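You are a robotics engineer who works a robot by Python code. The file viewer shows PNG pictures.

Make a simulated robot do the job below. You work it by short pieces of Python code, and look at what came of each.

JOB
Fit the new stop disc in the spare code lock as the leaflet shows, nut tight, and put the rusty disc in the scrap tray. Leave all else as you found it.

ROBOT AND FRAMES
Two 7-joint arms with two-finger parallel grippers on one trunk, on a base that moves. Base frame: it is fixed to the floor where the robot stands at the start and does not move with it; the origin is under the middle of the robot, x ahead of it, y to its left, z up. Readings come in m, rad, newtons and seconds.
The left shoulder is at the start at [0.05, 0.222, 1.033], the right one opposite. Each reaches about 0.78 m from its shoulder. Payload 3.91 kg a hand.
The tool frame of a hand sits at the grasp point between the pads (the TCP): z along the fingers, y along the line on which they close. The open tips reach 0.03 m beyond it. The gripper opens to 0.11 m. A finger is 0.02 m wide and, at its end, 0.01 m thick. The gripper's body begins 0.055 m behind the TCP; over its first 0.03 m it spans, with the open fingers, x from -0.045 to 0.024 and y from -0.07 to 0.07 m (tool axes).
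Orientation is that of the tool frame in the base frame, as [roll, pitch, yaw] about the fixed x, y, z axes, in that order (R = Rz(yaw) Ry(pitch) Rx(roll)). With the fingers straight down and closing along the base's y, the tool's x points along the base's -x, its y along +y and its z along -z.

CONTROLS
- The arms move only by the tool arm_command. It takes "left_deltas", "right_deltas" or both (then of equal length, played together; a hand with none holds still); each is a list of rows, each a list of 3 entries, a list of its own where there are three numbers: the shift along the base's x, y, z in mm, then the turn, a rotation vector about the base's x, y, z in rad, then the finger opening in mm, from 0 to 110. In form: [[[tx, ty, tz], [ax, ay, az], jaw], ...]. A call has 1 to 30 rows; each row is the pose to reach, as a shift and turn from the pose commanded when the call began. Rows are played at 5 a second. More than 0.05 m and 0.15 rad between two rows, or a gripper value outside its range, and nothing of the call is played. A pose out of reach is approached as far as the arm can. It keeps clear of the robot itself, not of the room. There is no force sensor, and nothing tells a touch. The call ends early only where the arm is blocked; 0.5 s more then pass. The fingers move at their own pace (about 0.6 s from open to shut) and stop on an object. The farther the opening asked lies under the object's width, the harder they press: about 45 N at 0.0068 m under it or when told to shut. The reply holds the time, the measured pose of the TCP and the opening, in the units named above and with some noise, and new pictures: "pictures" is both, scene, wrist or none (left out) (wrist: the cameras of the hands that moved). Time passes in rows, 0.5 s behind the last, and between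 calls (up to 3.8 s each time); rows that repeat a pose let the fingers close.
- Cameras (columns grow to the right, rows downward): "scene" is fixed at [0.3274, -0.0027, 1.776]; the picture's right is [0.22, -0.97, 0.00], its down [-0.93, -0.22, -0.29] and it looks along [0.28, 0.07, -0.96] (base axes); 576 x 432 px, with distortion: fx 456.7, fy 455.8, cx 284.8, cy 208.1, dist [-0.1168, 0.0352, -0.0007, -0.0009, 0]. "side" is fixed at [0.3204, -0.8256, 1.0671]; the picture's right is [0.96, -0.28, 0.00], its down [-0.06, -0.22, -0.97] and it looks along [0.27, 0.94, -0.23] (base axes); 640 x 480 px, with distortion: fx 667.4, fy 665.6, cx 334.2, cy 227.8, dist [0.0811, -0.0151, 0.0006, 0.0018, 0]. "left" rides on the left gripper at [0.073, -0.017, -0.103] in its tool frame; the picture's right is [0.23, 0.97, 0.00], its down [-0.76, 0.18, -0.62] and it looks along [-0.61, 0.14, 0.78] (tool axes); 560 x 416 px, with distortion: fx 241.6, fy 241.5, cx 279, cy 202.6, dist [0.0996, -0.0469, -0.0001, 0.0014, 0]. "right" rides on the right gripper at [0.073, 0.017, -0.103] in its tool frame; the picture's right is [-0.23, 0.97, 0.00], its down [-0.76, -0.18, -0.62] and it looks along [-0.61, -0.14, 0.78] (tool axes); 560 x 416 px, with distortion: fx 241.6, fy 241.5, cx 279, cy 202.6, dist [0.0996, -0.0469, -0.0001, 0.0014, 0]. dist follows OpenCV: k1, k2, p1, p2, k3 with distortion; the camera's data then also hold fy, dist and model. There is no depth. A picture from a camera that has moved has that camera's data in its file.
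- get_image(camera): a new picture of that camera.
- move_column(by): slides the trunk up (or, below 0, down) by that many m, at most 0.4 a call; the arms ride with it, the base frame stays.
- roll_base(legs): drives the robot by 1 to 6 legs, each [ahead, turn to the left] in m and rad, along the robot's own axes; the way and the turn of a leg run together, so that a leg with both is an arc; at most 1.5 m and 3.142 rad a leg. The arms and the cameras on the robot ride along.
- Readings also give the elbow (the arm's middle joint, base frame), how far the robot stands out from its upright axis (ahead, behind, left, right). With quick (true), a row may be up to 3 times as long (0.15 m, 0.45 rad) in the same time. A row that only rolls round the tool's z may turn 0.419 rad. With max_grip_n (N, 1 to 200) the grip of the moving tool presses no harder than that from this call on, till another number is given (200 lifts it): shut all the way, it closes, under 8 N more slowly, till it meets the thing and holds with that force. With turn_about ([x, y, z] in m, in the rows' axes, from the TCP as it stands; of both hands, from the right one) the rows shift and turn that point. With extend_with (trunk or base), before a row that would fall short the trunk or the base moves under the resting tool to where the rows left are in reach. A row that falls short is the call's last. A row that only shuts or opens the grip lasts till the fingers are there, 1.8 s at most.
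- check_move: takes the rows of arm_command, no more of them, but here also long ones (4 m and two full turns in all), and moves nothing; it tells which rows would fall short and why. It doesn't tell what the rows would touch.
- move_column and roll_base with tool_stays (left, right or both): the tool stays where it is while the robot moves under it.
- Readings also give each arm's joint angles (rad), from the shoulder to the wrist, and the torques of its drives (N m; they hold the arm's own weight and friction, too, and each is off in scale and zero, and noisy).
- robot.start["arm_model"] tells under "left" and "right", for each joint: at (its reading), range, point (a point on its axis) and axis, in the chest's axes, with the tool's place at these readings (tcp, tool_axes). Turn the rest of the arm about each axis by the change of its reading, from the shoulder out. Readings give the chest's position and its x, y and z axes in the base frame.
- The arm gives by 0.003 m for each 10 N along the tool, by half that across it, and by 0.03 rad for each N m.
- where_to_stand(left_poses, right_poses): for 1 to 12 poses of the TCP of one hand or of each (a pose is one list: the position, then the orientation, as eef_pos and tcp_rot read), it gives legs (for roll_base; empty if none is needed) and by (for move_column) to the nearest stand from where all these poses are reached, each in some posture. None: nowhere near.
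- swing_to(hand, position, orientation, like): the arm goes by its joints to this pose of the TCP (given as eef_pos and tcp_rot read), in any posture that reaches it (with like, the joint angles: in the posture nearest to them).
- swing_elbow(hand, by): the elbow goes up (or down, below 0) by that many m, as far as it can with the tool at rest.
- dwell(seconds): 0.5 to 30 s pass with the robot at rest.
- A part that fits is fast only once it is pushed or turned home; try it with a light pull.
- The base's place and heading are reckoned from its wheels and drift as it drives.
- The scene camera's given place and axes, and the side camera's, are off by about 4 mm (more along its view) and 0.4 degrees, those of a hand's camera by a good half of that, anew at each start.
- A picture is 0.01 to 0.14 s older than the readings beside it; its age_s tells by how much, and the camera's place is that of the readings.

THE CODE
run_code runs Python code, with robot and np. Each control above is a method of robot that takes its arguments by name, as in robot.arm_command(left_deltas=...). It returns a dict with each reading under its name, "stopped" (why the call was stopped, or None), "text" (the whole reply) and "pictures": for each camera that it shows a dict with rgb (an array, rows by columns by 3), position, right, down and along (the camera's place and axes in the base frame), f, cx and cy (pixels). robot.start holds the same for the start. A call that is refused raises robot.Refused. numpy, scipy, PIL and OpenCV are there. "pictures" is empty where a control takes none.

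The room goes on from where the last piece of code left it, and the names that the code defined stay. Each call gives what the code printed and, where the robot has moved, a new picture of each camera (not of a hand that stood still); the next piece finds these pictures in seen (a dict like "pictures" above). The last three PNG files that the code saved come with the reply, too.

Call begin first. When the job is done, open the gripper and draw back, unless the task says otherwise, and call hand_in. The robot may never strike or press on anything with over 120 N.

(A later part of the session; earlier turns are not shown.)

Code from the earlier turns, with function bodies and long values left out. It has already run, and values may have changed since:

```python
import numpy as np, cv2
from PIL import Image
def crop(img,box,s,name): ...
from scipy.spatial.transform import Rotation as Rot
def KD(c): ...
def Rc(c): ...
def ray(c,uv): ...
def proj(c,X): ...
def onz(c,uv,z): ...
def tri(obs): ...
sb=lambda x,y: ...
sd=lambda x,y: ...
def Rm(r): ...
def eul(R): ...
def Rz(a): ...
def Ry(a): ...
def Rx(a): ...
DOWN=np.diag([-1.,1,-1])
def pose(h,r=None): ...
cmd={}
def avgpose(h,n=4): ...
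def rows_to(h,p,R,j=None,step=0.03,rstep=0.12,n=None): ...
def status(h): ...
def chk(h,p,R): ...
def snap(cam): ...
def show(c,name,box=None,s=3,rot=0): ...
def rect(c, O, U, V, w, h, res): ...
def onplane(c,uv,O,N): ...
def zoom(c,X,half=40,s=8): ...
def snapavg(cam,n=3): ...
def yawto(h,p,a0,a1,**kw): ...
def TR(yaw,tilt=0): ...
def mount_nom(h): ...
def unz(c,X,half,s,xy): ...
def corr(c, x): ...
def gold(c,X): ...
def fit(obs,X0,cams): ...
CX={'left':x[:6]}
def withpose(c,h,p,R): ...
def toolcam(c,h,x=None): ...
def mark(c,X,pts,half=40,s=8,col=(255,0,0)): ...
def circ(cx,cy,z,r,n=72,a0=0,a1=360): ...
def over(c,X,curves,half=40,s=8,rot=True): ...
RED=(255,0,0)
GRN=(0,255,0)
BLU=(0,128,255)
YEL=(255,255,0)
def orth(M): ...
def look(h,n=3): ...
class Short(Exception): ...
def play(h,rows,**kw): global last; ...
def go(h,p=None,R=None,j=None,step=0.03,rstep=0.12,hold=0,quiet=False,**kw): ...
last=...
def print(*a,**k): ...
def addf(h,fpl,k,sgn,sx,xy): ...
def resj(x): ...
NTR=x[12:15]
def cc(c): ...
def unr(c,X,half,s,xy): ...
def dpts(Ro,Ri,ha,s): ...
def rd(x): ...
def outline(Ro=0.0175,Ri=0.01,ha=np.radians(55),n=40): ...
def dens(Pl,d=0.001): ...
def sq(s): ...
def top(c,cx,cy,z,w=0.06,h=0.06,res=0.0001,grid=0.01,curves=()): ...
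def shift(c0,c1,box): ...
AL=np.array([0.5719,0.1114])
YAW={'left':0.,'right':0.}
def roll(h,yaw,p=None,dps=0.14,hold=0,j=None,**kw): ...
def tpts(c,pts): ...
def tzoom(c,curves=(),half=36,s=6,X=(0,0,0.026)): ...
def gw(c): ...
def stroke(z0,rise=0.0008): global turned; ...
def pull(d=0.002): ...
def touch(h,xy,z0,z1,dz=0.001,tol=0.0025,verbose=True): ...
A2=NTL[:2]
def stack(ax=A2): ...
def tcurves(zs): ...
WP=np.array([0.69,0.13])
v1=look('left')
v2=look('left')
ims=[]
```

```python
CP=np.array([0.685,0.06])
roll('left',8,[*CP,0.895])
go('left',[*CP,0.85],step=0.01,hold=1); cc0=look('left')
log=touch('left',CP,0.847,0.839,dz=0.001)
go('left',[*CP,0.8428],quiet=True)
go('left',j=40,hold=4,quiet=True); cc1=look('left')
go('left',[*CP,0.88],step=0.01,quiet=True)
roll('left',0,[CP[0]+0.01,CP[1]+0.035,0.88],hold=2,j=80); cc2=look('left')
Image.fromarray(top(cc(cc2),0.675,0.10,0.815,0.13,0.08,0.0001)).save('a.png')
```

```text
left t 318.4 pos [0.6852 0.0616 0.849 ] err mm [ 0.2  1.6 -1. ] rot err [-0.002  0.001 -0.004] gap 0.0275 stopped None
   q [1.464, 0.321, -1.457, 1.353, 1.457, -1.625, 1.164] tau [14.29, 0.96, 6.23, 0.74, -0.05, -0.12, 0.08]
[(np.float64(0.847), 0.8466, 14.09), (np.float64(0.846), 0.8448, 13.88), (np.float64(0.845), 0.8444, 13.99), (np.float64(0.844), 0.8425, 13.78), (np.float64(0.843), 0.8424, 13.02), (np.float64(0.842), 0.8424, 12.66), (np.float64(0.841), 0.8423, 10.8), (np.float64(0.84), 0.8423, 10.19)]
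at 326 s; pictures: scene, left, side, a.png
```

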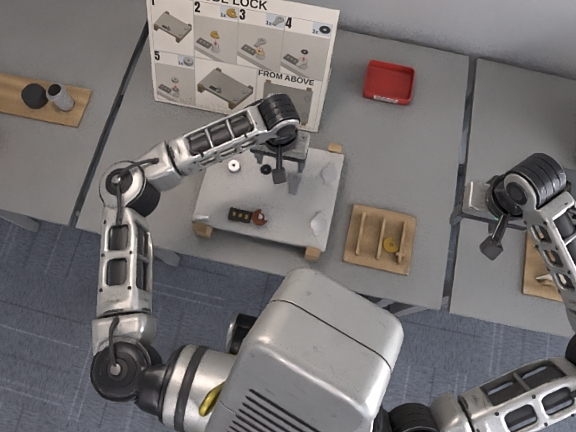

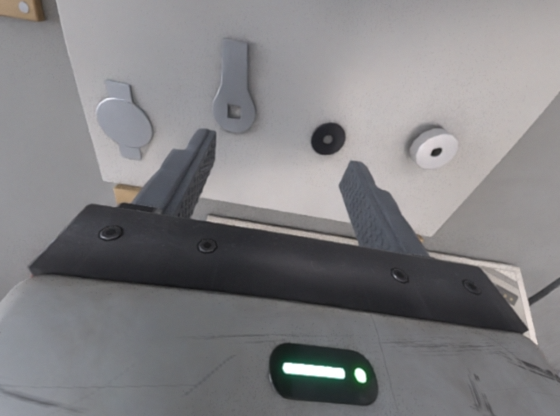

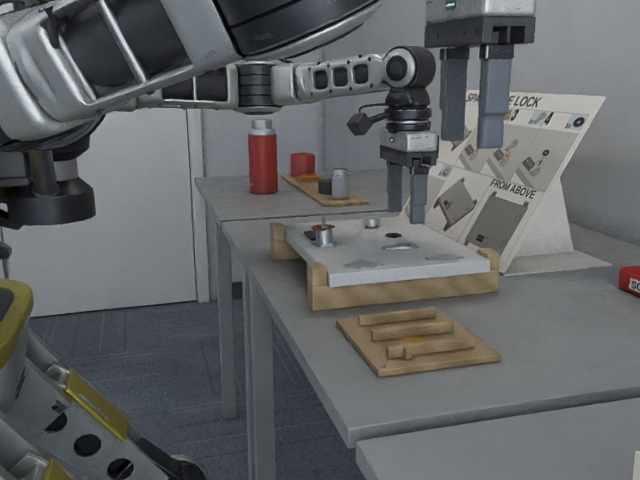

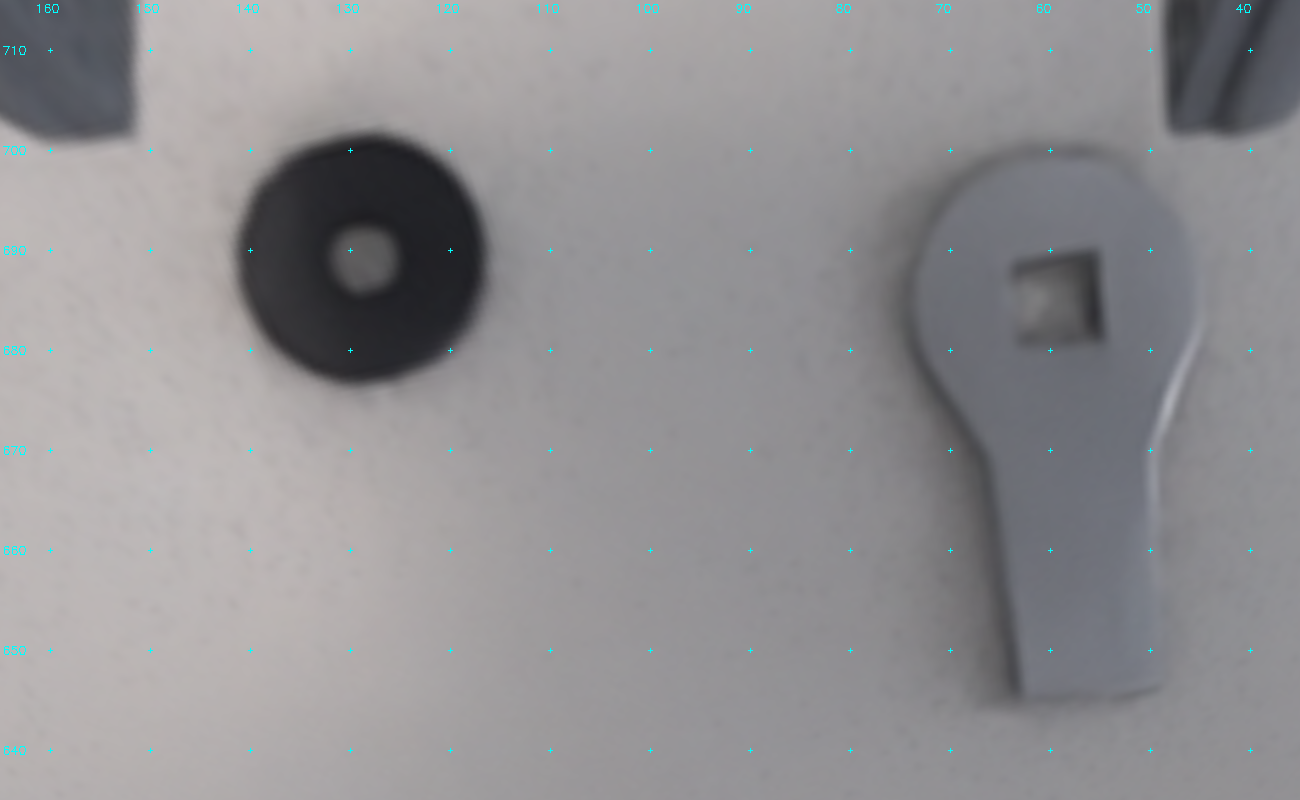

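```python
go('left',[AL[0]+0.05,AL[1],0.885],j=70,hold=2); v1=look('left')
go('left',[*AL,0.892],hold=2); v2=look('left')
Image.fromarray(np.hstack([top(cc(c),A2[0],A2[1],0.839,0.05,0.05,0.00008,grid=0.005) for c in (v1,v2)])).save('a.png')
go('left',[0.58,0.2,0.95],quiet=True); go('left',[0.58,0.38,0.97],quiet=True)
```

```text
left t 327.1 pos [0.6221 0.1129 0.8843] err mm [ 0.2  1.5 -0.7] rot err [-0.003  0.    -0.003] gap 0.0698 stopped None
   q [1.466, 0.576, -1.374, 1.752, 1.508, -1.721, 1.164] tau [11.99, 0.58, 5.81, 0.09, 0.1, -0.23, 0.06]
left t 328.0 pos [0.5724 0.1127 0.8905] err mm [ 0.5  1.3 -1.5] rot err [-0.003  0.    -0.003] gap 0.0698 stopped None
   q [1.456, 0.635, -1.349, 1.965, 1.543, -1.745, 1.318] tau [10.93, 0.18, 5.49, -0.29, 0.11, -0.17, 0.0]
at 331 s; pictures: scene, left, side, a.png
```

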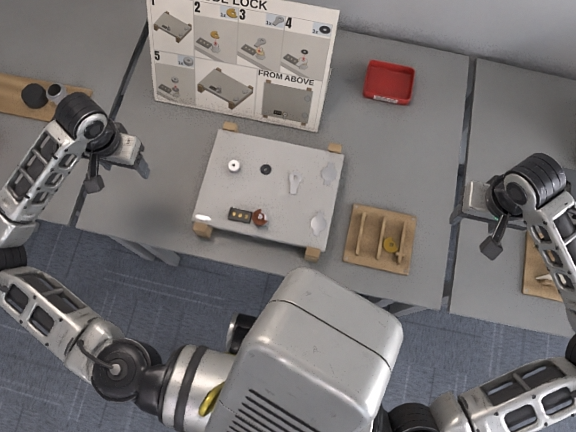

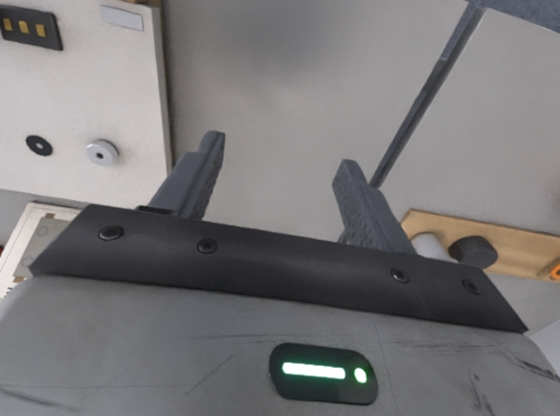

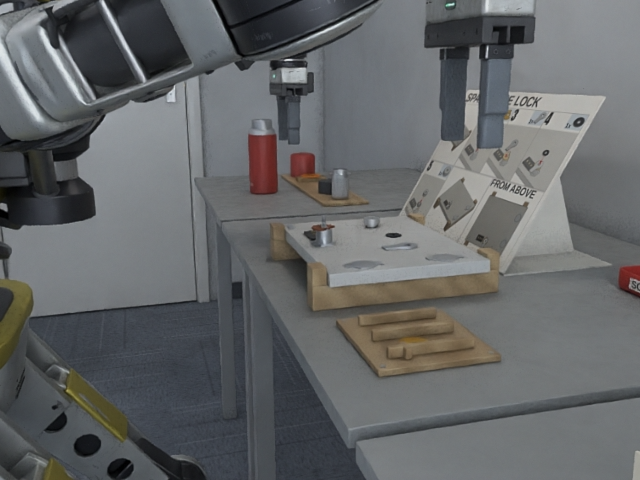

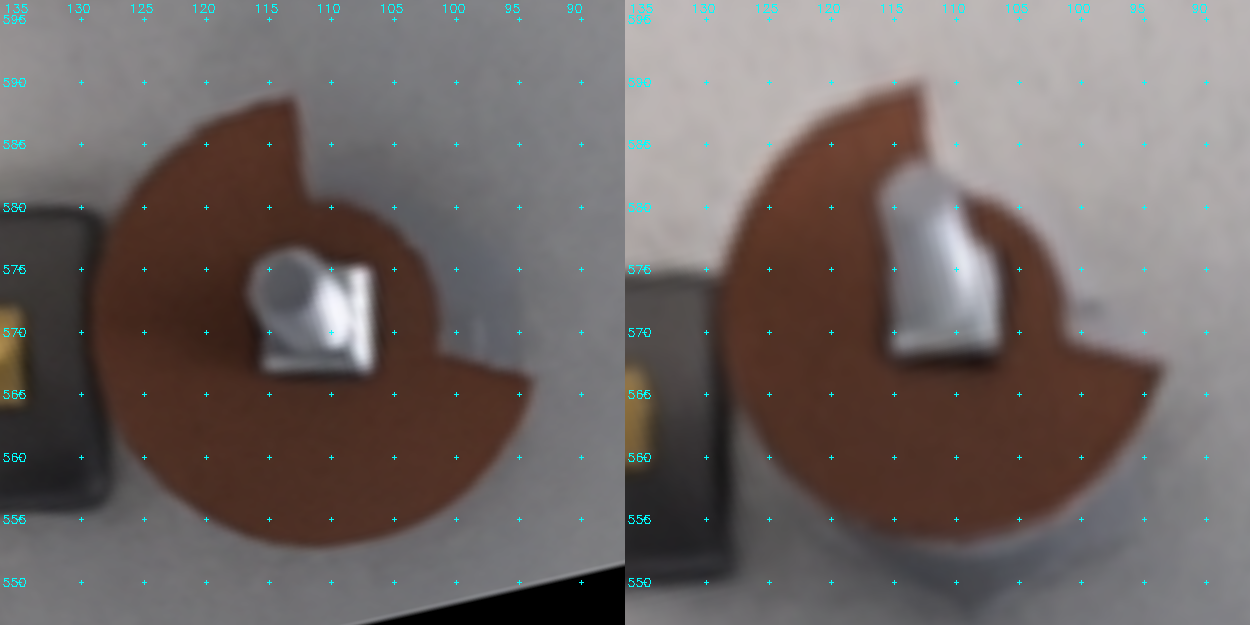

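```python
AR=NTR[:2]+[-0.0003,0]
YAW['right']=0
go('right',[0.60,-0.1,0.95],j=48,quiet=True)
roll('right',-49,[*AR,0.90])
go('right',[*AR,0.864],step=0.006,hold=2); c=look('right')
ims=[tzoom(c,tcurves([(0.0255,0.018,GRN),(0.0069,0.003,RED)]),45,7)]
go('right',j=0,hold=6,max_grip_n=30)
go('right',[*AR,0.870],step=0.001,hold=1); c=look('right'); ims.append(tzoom(c,tcurves([(0.0255,0.018,GRN),(0.0129,0.003,RED)]),45,7))
Image.fromarray(np.hstack(ims)).save('a.png')
```

```text
right t 336.9 pos [0.569  0.1105 0.8645] err mm [-1.5 -0.3  0.5] rot err [-0.002  0.001  0.002] gap 0.0481 stopped None
   q [1.688, -0.108, -1.707, 1.384, 1.712, -1.449, 2.325] tau [10.75, 1.38, 6.22, -1.31, -0.05, 0.25, -0.04]
right t 339.1 pos [0.5708 0.111  0.8646] err mm [0.3 0.2 0.6] rot err [ 0.004 -0.001  0.004] gap 0.0345 stopped None
   q [1.686, -0.105, -1.705, 1.386, 1.71, -1.445, 2.323] tau [10.88, 1.76, 5.6, -1.08, -0.06, -0.38, 0.06]
right t 341.2 pos [0.5709 0.1109 0.8693] err mm [ 0.4  0.1 -0.7] rot err [ 0.002 -0.002 -0.   ] gap 0.0345 stopped None
   q [1.696, -0.103, -1.696, 1.386, 1.717, -1.459, 2.323] tau [10.98, 0.34, 6.46, -1.11, -0.03, 0.23, 0.03]
at 341 s; pictures: scene, right, side, a.png
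```

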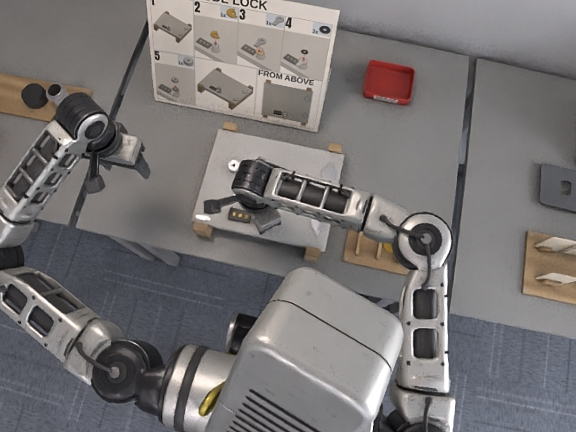

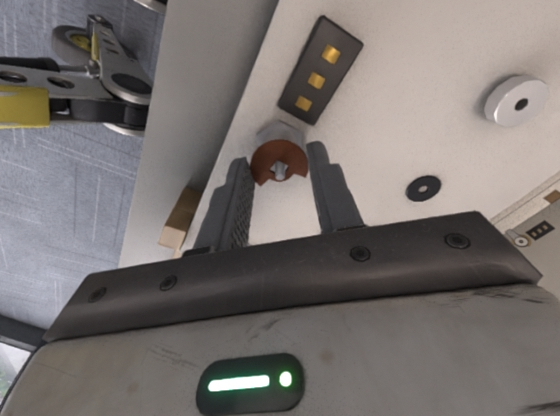

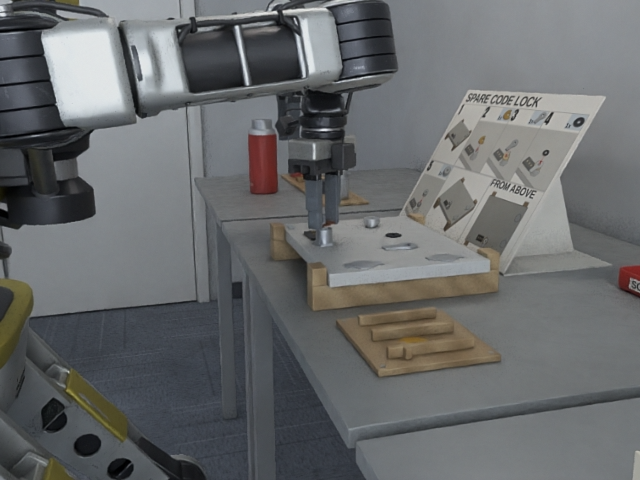

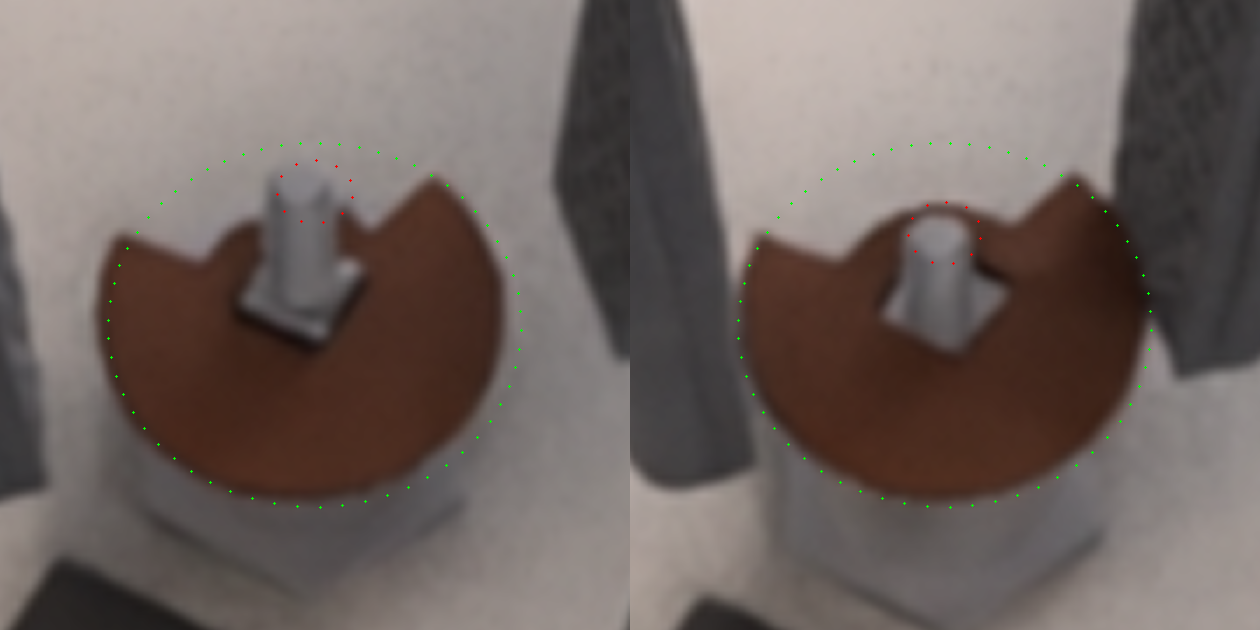

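```python
go('right',[AR[0]+0.0004,AR[1]+0.0004,0.895],step=0.002,hold=1)
go('right',[*AR,0.93],quiet=True)
roll('right',0,[0.62,-0.15,0.98],dps=0.1)
go('right',[0.58,-0.45,1.03])
go('left',[0.58,0.2,0.95],j=110,quiet=True)
go('left',[AL[0]+0.05,AL[1],0.885],hold=2); v1=look('left')
go('left',[*AL,0.885],hold=2); v2=look('left')
go('left',[*AL,0.885],TR(-90),hold=2); v3=look('left')
go('left',[AL[0],AL[1]+0.005,0.866],TR(-90,45),hold=2); v4=look('left')
Image.fromarray(np.hstack([top(cc(c),A2[0],A2[1],0.841,0.036,0.036,0.00008,grid=0.005) for c in (v1,v2,v3)])).save('a.png')
def sqc(z,s,ax=A2): return dens(sq(s),0.0008)+[*ax,z]
Image.fromarray(np.hstack([over(cc(v4),[*A2,0.843],cv,34,10) for cv in ([],[(circ(*A2,0.8571,0.003,16),RED),(sqc(0.841,0.004),GRN),(sqc(0.8361,0.004),BLU),(circ(*A2,0.8361,0.014,48),YEL)])])).save('b.png')
```

```text
right t 344.1 pos [0.5711 0.1107 0.8946] err mm [ 0.2 -0.5 -0.4] rot err [ 0.001 -0.001  0.003] gap 0.0345 stopped None
   q [1.731, -0.103, -1.656, 1.382, 1.745, -1.501, 2.321] tau [11.23, 1.4, 6.32, -1.74, 0.02, 0.12, 0.0]
right t 350.0 pos [ 0.5801 -0.4512  1.0298] err mm [ 0.1 -1.2 -0.2] rot err [ 0.001 -0.002  0.001] gap 0.0345 stopped None
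   q [1.93, 1.281, -1.477, 1.532, 1.663, -2.012, 0.271] tau [7.02, -4.68, 6.09, -0.82, -0.02, 0.09, 0.03]
left t 353.1 pos [0.6201 0.1122 0.8824] err mm [-1.8  0.8 -2.6] rot err [-0.003  0.002 -0.005] gap 0.1097 stopped None
   q [1.461, 0.578, -1.381, 1.758, 1.506, -1.716, 1.166] tau [11.99, 1.03, 6.24, 0.2, -0.01, -0.09, 0.07]
left t 354.0 pos [0.5712 0.1132 0.8823] err mm [-0.7  1.8 -2.7] rot err [-0.002 -0.003 -0.004] gap 0.1097 stopped None
   q [1.478, 0.644, -1.395, 1.97, 1.55, -1.709, 1.319] tau [10.82, 0.18, 5.99, -0.43, 0.15, -0.24, -0.02]
left t 357.4 pos [0.5721 0.1121 0.884 ] err mm [ 0.2  0.7 -1. ] rot err [-0.     0.003  0.   ] gap 0.1097 stopped None
   q [1.47, 0.639, -1.389, 1.967, 1.541, -1.714, -0.248] tau [11.19, 0.88, 5.97, 0.11, -0.01, -0.17, -0.03]
left t 359.3 pos [0.5717 0.1156 0.8646] err mm [-0.2 -0.8 -1.4] rot err [ 0.003 -0.003 -0.006] gap 0.1097 stopped None
   q [1.047, 1.03, -1.141, 2.016, 1.836, -1.047, -0.773] tau [9.26, 3.15, 5.86, 1.46, 0.32, 0.21, 0.08]
at 359 s; pictures: scene, right, left, side, a.png, b.png
```

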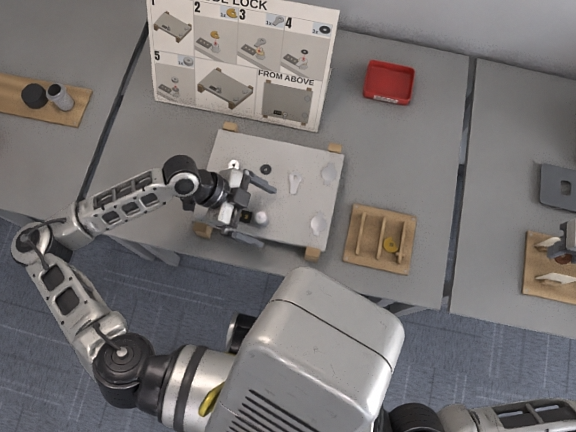

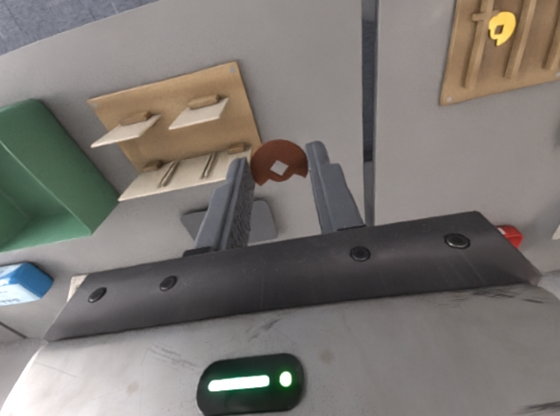

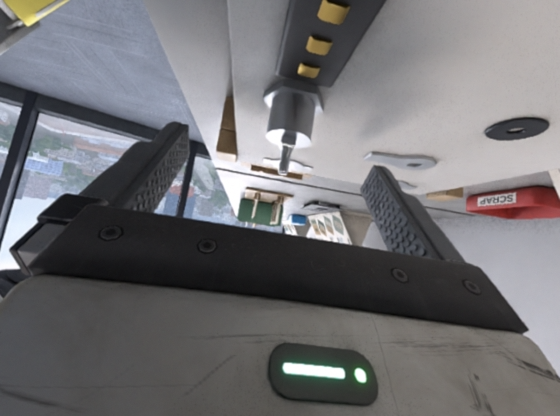

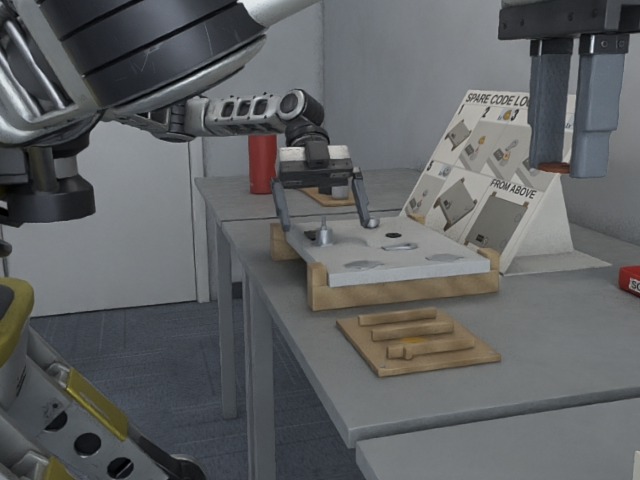

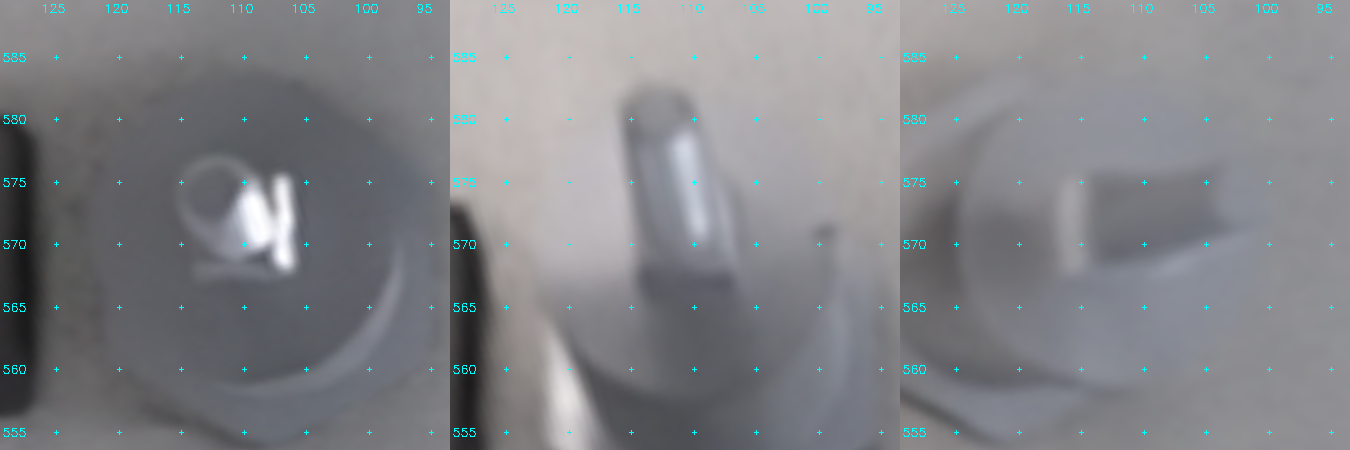

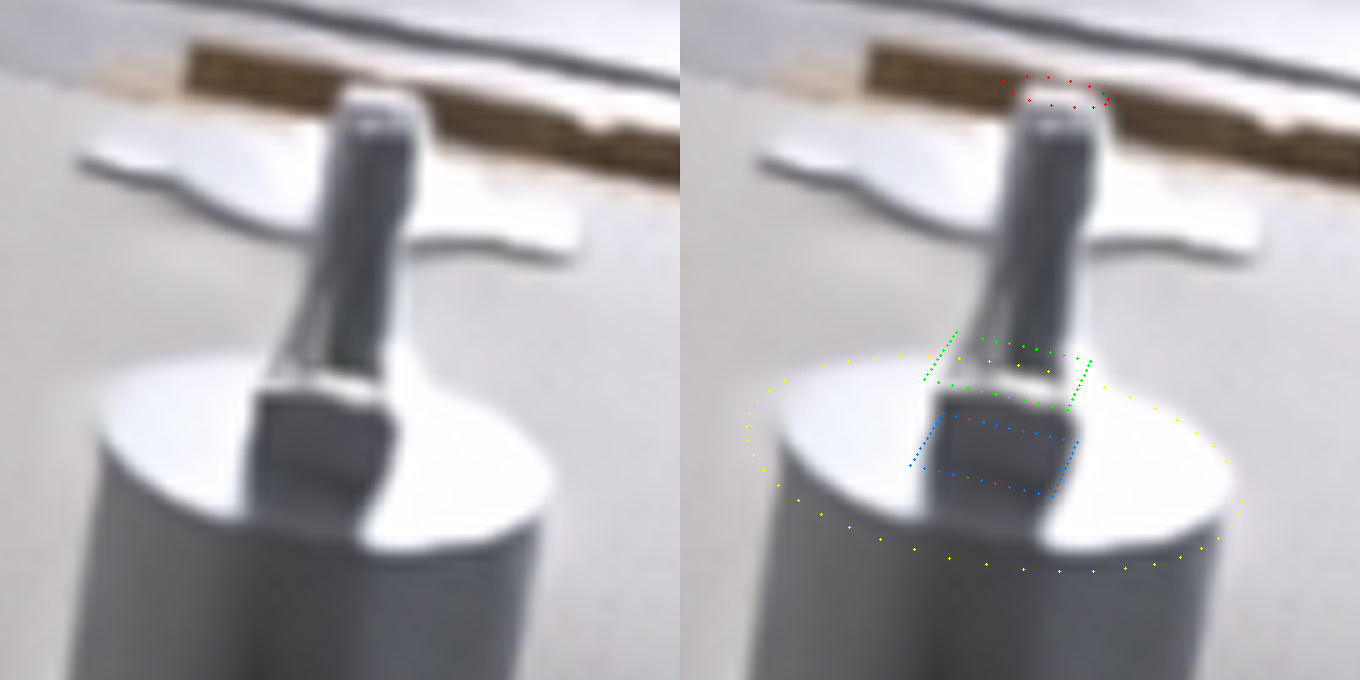

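```python
go('left',[AL[0],AL[1]+0.005,0.90],step=0.012,quiet=True)
go('left',[*AL,0.92],TR(-80),j=44,quiet=True); YAW['left']=-80
p0,R0=cmd['left']
way=[[0.585,-0.03,0.91],[0.592,-0.181,0.88],[0.592,-0.181,0.80]]
rows=[];pp=p0
for wv in way:
    wv=np.array(wv); n=int(np.ceil(np.linalg.norm(wv-pp)/0.03))
    rows+=[[((pp+(wv-pp)*k/n-p0)*1000).tolist(),[0,0,0],44] for k in range(1,n+1)]; pp=wv
print(robot.check_move(left_deltas=rows)['text'])
```

```text
every row is in reach
at 363 s; pictures: scene, left, side
```

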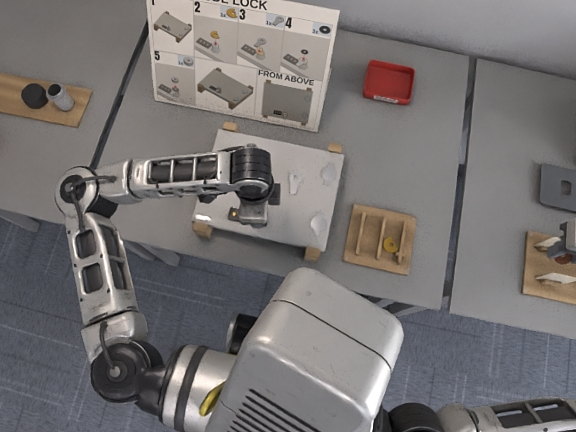

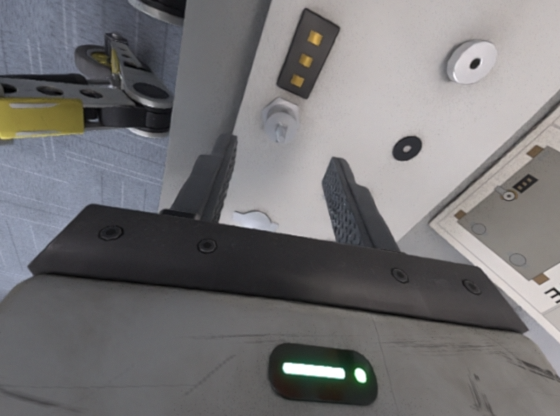

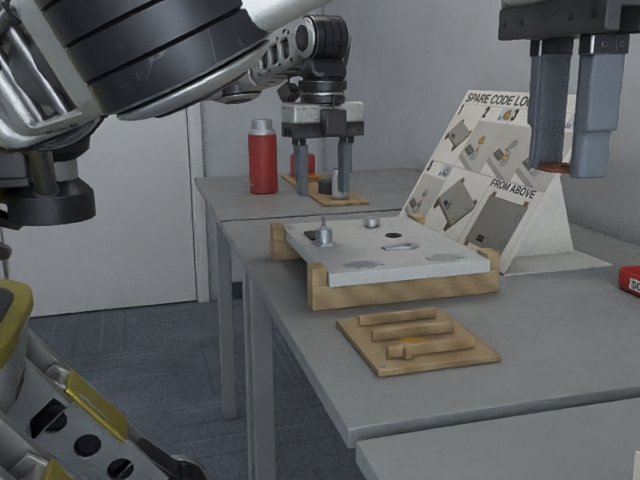

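```python
go('left',[0.585,-0.03,0.91],quiet=True)
go('left',[0.592,-0.181,0.88]); print(last['left_elbow'])
go('left',[0.592,-0.181,0.825],step=0.015,hold=2); print(last['left_elbow'])
c=look('left')
def dcurve(cx,cy,z,ang): return [(dens(outline(0.018,0.01,np.radians(56)))@Rz(np.radians(ang)).T+[cx,cy,z],RED),(dens(sq(0.0043))@Rz(np.radians(ang)).T+[cx,cy,z],GRN)]
def fing(p,yaw,g):
    out=[]
    for s in (-1,1):
        q=np.array([[.01,s*g/2,0],[-.01,s*g/2,0],[-.01,s*(g/2+.01),0],[.01,s*(g/2+.01),0]])
        out.append((dens(q)@Rz(np.radians(yaw)).T+[p[0],p[1],0],BLU))
    return out
Image.fromarray(np.hstack([top(cc(c),0.592,-0.183,0.773,0.06,0.08,0.0001,curves=dcurve(0.5918,-0.185,0.773,-5)),top(cc(c),0.592,-0.183,0.7805,0.06,0.08,0.0001,curves=fing([0.592,-0.181],-80,0.044))])).save('a.png')
```

```text
left t 366.0 pos [ 0.5902 -0.1814  0.8793] err mm [-1.8 -0.4 -0.7] rot err [ 0.006  0.002 -0.   ] gap 0.0438 stopped None
   q [1.536, -0.387, -1.452, 0.93, 1.466, -1.662, -0.079] tau [11.52, 0.46, 4.66, 0.47, -0.06, -0.09, 0.11]
[0.4977, 0.0897, 1.046]
left t 367.3 pos [ 0.5903 -0.1815  0.825 ] err mm [-1.7 -0.5  0. ] rot err [0.004 0.    0.001] gap 0.0438 stopped None
   q [1.466, -0.387, -1.571, 0.915, 1.468, -1.546, -0.086] tau [11.86, 0.1, 4.65, 0.48, -0.08, -0.14, 0.04]
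[0.4987, 0.0882, 1.024]
at 367 s; pictures: scene, left, side, a.png
```

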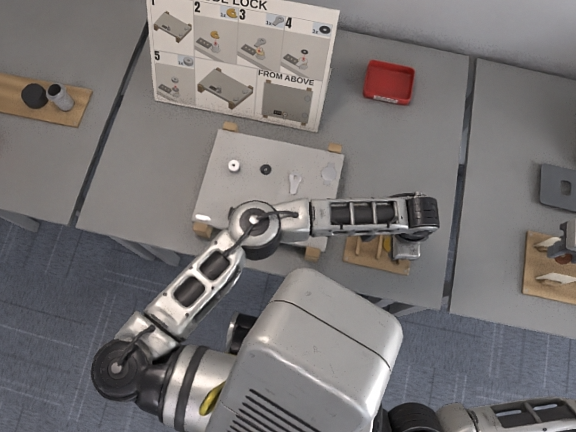

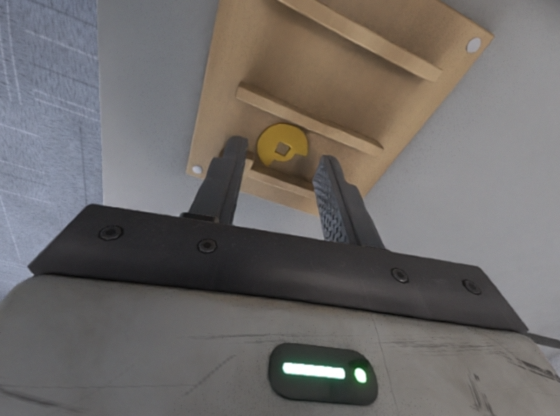

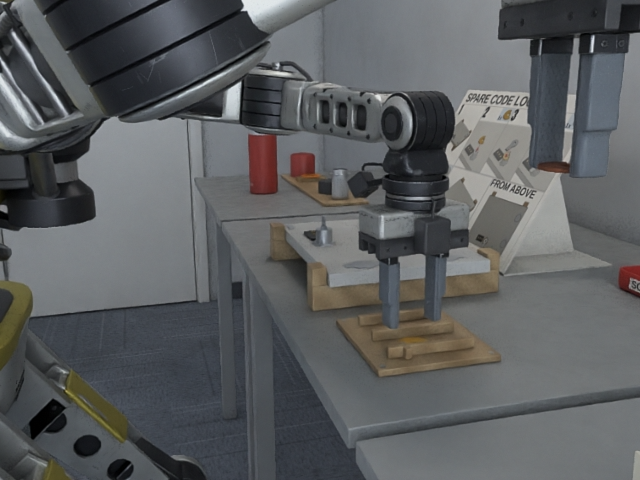

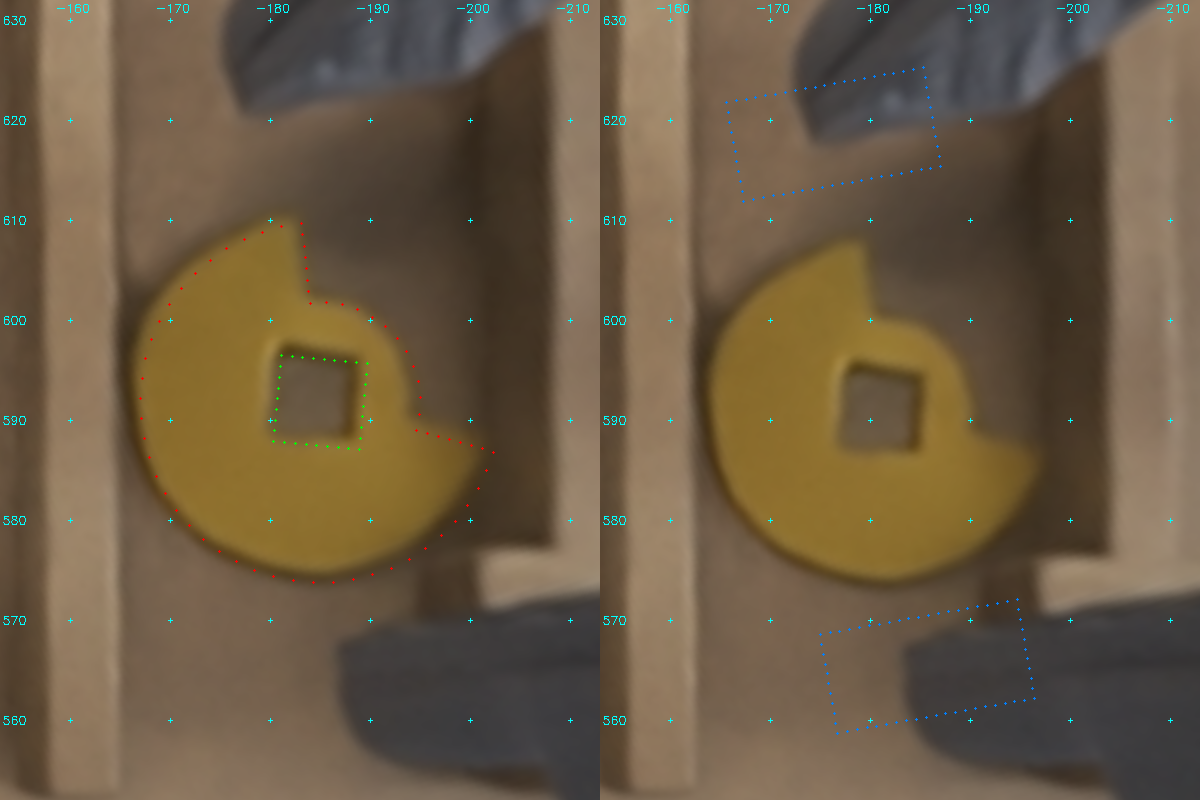

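```python
DP=np.array([0.5933,-0.1803])
go('left',[*DP,0.814],step=0.004,hold=1)
log=touch('left',DP,0.812,0.794,dz=0.001)
c=look('left'); Image.fromarray(tzoom(c,[],50,8)).save('a.png')
```

```text
left t 368.2 pos [ 0.5934 -0.1811  0.813 ] err mm [ 0.1 -0.8 -1. ] rot err [ 0.004  0.    -0.   ] gap 0.0438 stopped None
   q [1.443, -0.391, -1.583, 0.897, 1.454, -1.529, -0.099] tau [11.95, -1.21, 4.61, 0.09, -0.02, -0.11, 0.04]
[(np.float64(0.812), 0.8112, 11.78), (np.float64(0.811), 0.8108, 11.76), (np.float64(0.81), 0.8075, 11.6), (np.float64(0.809), 0.8074, 12.23), (np.float64(0.808), 0.8078, 11.62), (np.float64(0.807), 0.8058, 11.63), (np.float64(0.806), 0.8052, 11.65), (np.float64(0.805), 0.8043, 11.71), (np.float64(0.804), 0.803, 11.43), (np.float64(0.803), 0.8016, 11.82), (np.float64(0.802), 0.8006, 11.71), (np.float64(0.801), 0.7994, 11.55), (np.float64(0.8), 0.7985, 11.69), (np.float64(0.799), 0.798, 11.21), (np.float64(0.798), 0.798, 10.37), (np.float64(0.797), 0.798, 8.77), (np.float64(0.796), 0.798, 9.54)]
at 376 s; pictures: scene, left, side, a.png
```

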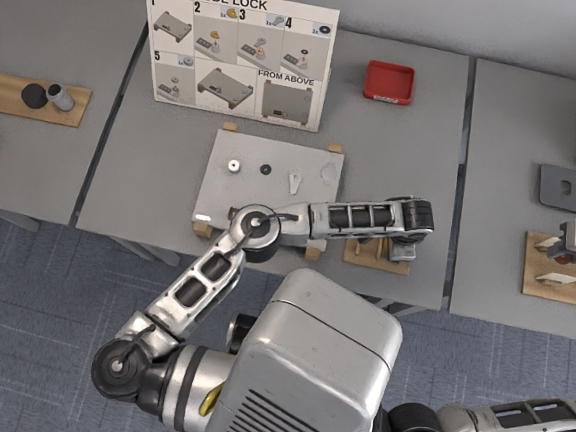

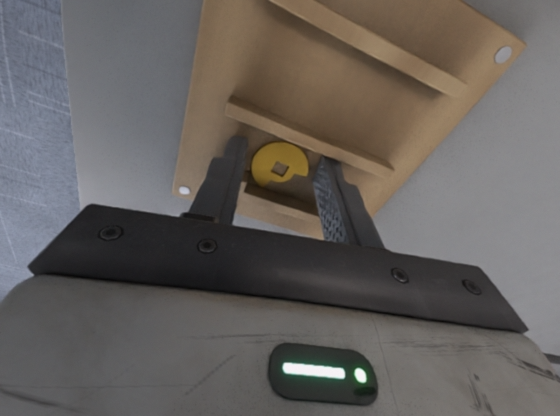

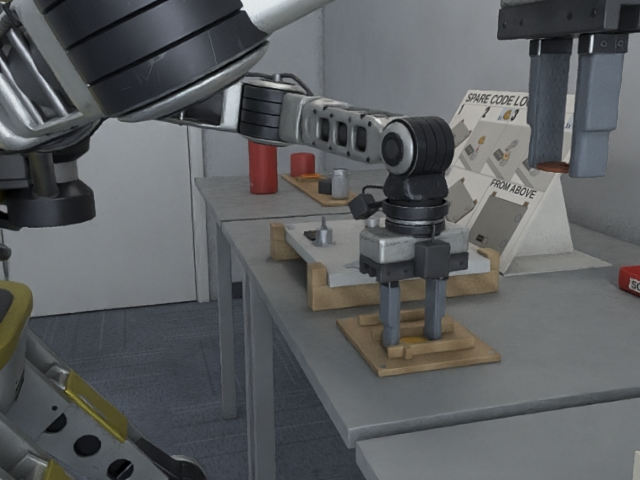

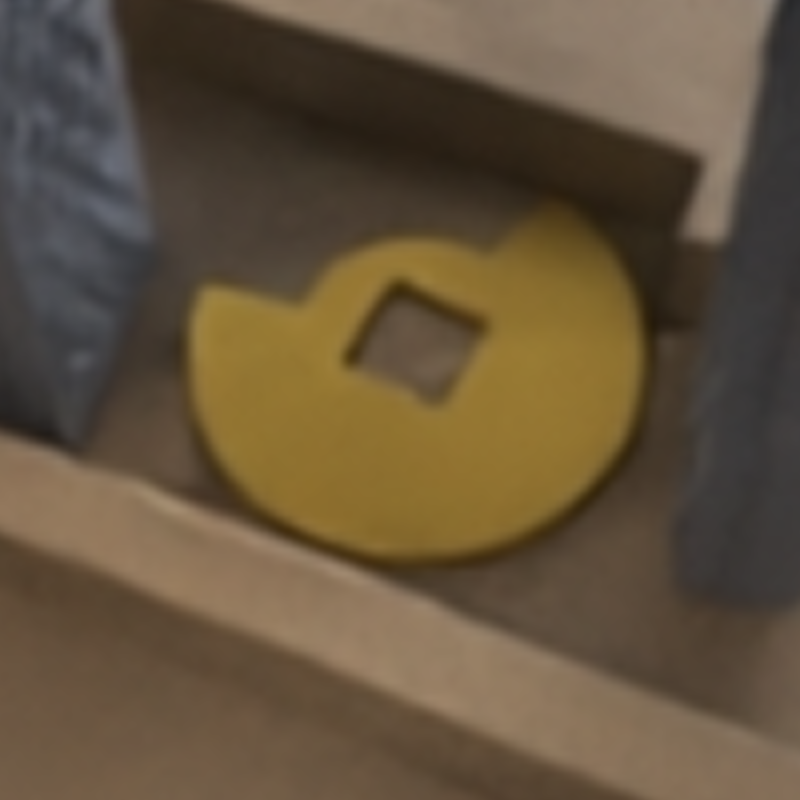

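```python
go('left',[*DP,0.7988],hold=1,quiet=True)
go('left',j=0,hold=6,max_grip_n=30)
ims=[tzoom(look('left'),[],40,6)]
go('left',[*DP,0.804],step=0.0015,hold=1); ims.append(tzoom(look('left'),[],40,6))
go('left',[*DP,0.83],step=0.005,hold=1); ims.append(tzoom(look('left'),[],40,6))
Image.fromarray(np.hstack(ims)).save('a.png')
show(snapavg('side',4),'b.png',(375,285,455,355),10)
```

```text
left t 378.5 pos [ 0.5936 -0.1791  0.798 ] err mm [ 0.3  1.2 -0.8] rot err [ 0.004  0.    -0.   ] gap 0.0348 stopped None
   q [1.412, -0.389, -1.597, 0.892, 1.435, -1.51, -0.103] tau [12.25, -0.89, 4.69, 0.44, 0.01, -0.2, 0.0]
left t 379.7 pos [ 0.5922 -0.1813  0.8039] err mm [-1.1 -1.  -0.1] rot err [ 0.004  0.    -0.   ] gap 0.0348 stopped None
   q [1.422, -0.393, -1.588, 0.894, 1.438, -1.518, -0.099] tau [12.46, -0.72, 4.65, 0.36, 0.0, -0.23, 0.06]
left t 381.4 pos [ 0.5922 -0.1806  0.829 ] err mm [-1.1 -0.3 -1. ] rot err [0.004 0.    0.002] gap 0.0348 stopped None
   q [1.464, -0.386, -1.548, 0.913, 1.456, -1.564, -0.093] tau [12.6, -0.33, 4.86, 0.08, 0.07, -0.24, 0.05]
at 381 s; pictures: scene, left, side, a.png, b.png
```

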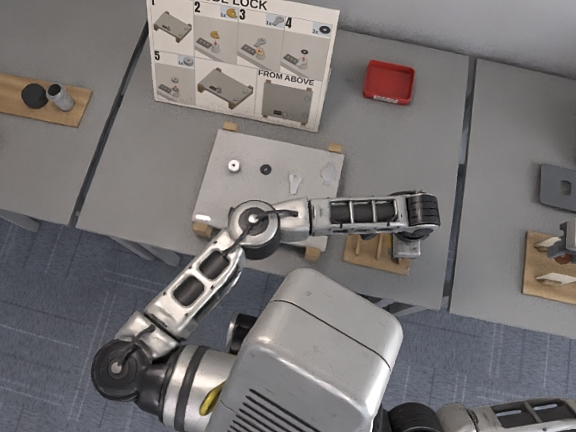

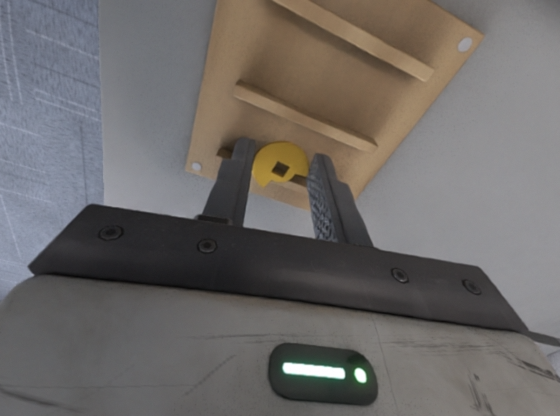

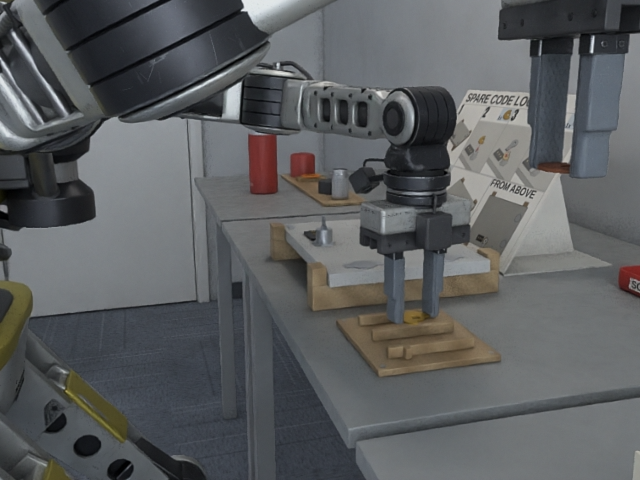

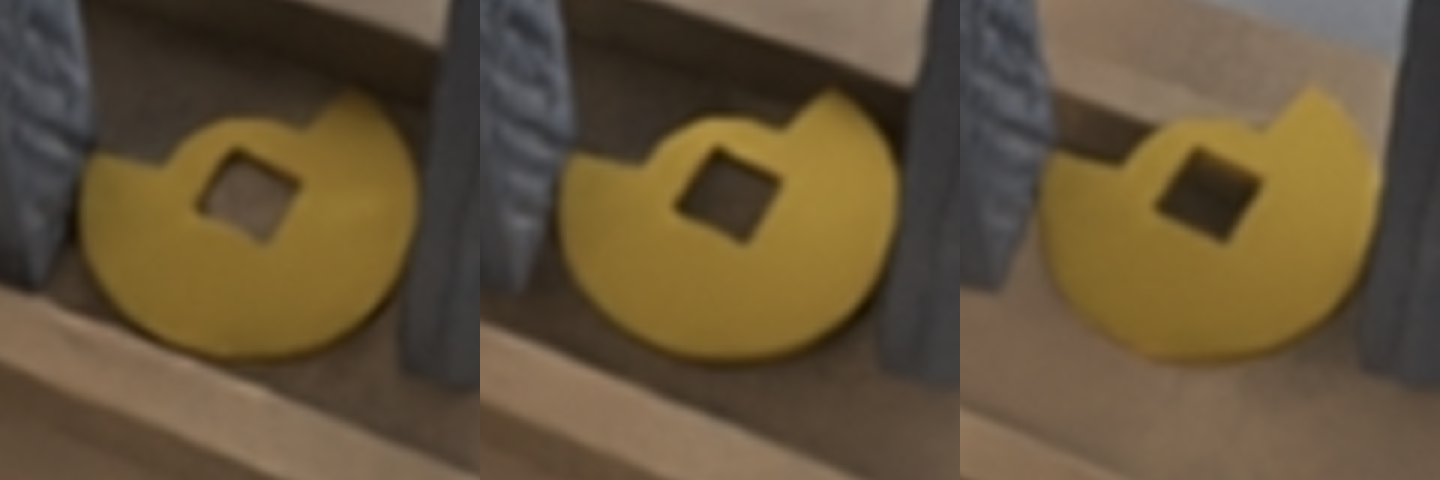

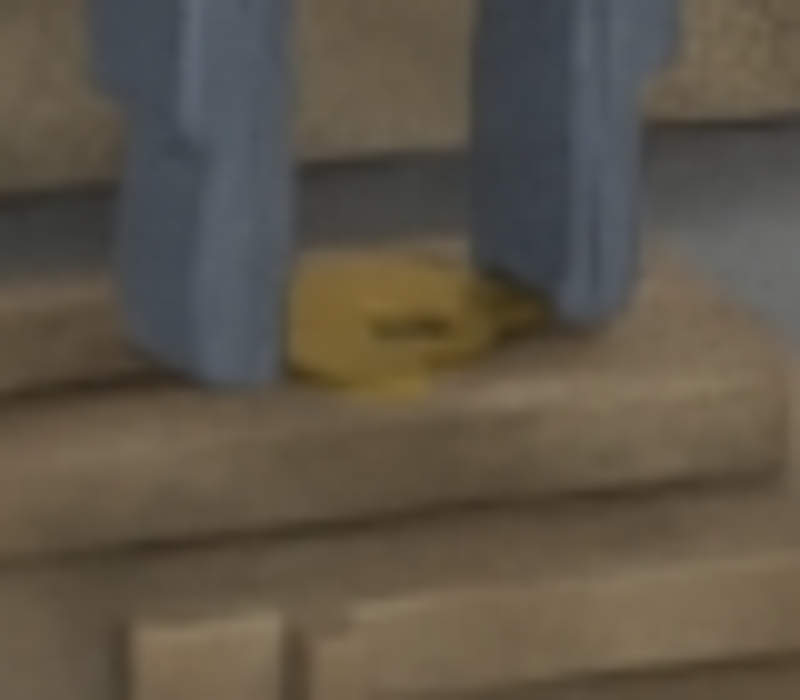

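```python
go('left',[*DP,0.90],step=0.015,quiet=True)
go('left',[0.60,0.02,0.905],step=0.02,quiet=True)
go('left',[0.62,0.05,0.905],step=0.02,hold=2); cd=look('left',4)
def render(c,outl,hole_,Rm_,t,th,box,S=8):
    u0,v0,u1,v1=box; m=np.zeros(((v1-v0)*S,(u1-u0)*S),'u1')
    f=lambda Pl:np.round(((proj(c,Pl@Rm_.T+t)-[u0,v0]+0.5)*S-0.5)*16).astype(np.int32)
    a=f(outl);b=f(outl-[0,0,th])
    cv2.fillPoly(m,[a],255,cv2.LINE_8,4);cv2.fillPoly(m,[b],255,cv2.LINE_8,4)
    for i in range(len(a)):
        k=(i+1)%len(a); cv2.fillPoly(m,[np.array([a[i],a[k],b[k],b[i]])],255,cv2.LINE_8,4)
    h1=np.zeros_like(m);h2=np.zeros_like(m)
    cv2.fillPoly(h1,[f(hole_)],255,cv2.LINE_8,4);cv2.fillPoly(h2,[f(hole_-[0,0,th])],255,cv2.LINE_8,4)
    m[(h1>0)&(h2>0)]=0
    return cv2.GaussianBlur(cv2.resize(m.astype('f4')/255,(u1-u0,v1-v0),interpolation=cv2.INTER_AREA),(0,0),0.9)
def goldness(c,box):
    u0,v0,u1,v1=box; im=c['rgb'][v0:v1,u0:u1].astype('f4')
    g=(im[...,0]-im[...,2])/(im.sum(2)/3+10); lo,hi=np.percentile(g,20),np.percentile(g,85)
    return np.clip((g-lo)/(hi-lo),0,1)
# hand frame "H": tool frame turned so that z is up when the fingers point down (equals base axes at yaw 0)
def handcam(c): return corr(withpose(c,c['h'],np.zeros(3),DOWN),CX[c['h']])
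OL=outline(0.018,0.01,np.radians(56)); box=(245,132,320,197)
def fitdisc(c,x0,free):
    t=handcam(c); G=goldness(c,box); x0=np.array(x0,float)
    def f(v):
        x=x0.copy(); x[free]=v
        return (render(t,OL*x[6],sq(x[7]/1000),Rot.from_rotvec([x[4],x[5],0]).as_matrix()@Rz(x[3]),x[:3]/1000,0.0025,box)-G).ravel()
    sc=np.array([.1,.1,.1,.01,.01,.01,.005,.1])[free]; v=x0[free].copy()
    for it in range(15):
        r=f(v); J=np.array([(f(v+np.eye(len(v))[i]*sc[i])-f(v-np.eye(len(v))[i]*sc[i]))/2 for i in range(len(v))]).T
        v=v-np.linalg.lstsq(J,r,rcond=None)[0]*sc
    x=x0.copy(); x[free]=v; return x,np.std(f(v))
x0=[4,0,-27.3,np.radians(75),0,0,1,4.3]
for fr in ([0,1,3],[0,1,3,6,7],[0,1,3,4,5,6,7]):
    x,e=fitdisc(cd,x0,fr); print(x,np.degrees(x[3]),e)
    if len(fr)==5: xh=x
Image.fromarray(top(handcam(cd),0.003,0,-0.0273,0.05,0.05,0.00006,grid=0.005,curves=dcurve(xh[0]/1000,xh[1]/1000,0,np.degrees(xh[3])))).save('a.png')
```

```text
left t 386.5 pos [0.6179 0.0487 0.9028] err mm [-2.1 -1.3 -2.2] rot err [0.004 0.    0.002] gap 0.0348 stopped None
   q [1.531, 0.38, -1.391, 1.651, 1.545, -1.742, -0.126] tau [13.64, 0.52, 5.97, -0.23, 0.02, -0.18, -0.01]
[  5.6746   0.1772 -27.3      1.3221   0.       0.       1.       4.3   ] 75.75032403303868 0.07737667
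[  5.51     0.1271 -27.3      1.3165   0.       0.       0.9758   4.8273] 75.43139307031284 0.046692036
[  5.5533   0.1852 -27.3      1.3119  -0.033    0.0463   0.9855   4.9504] 75.16704029155724 0.041519046
at 387 s; pictures: scene, left, side, a.png
```

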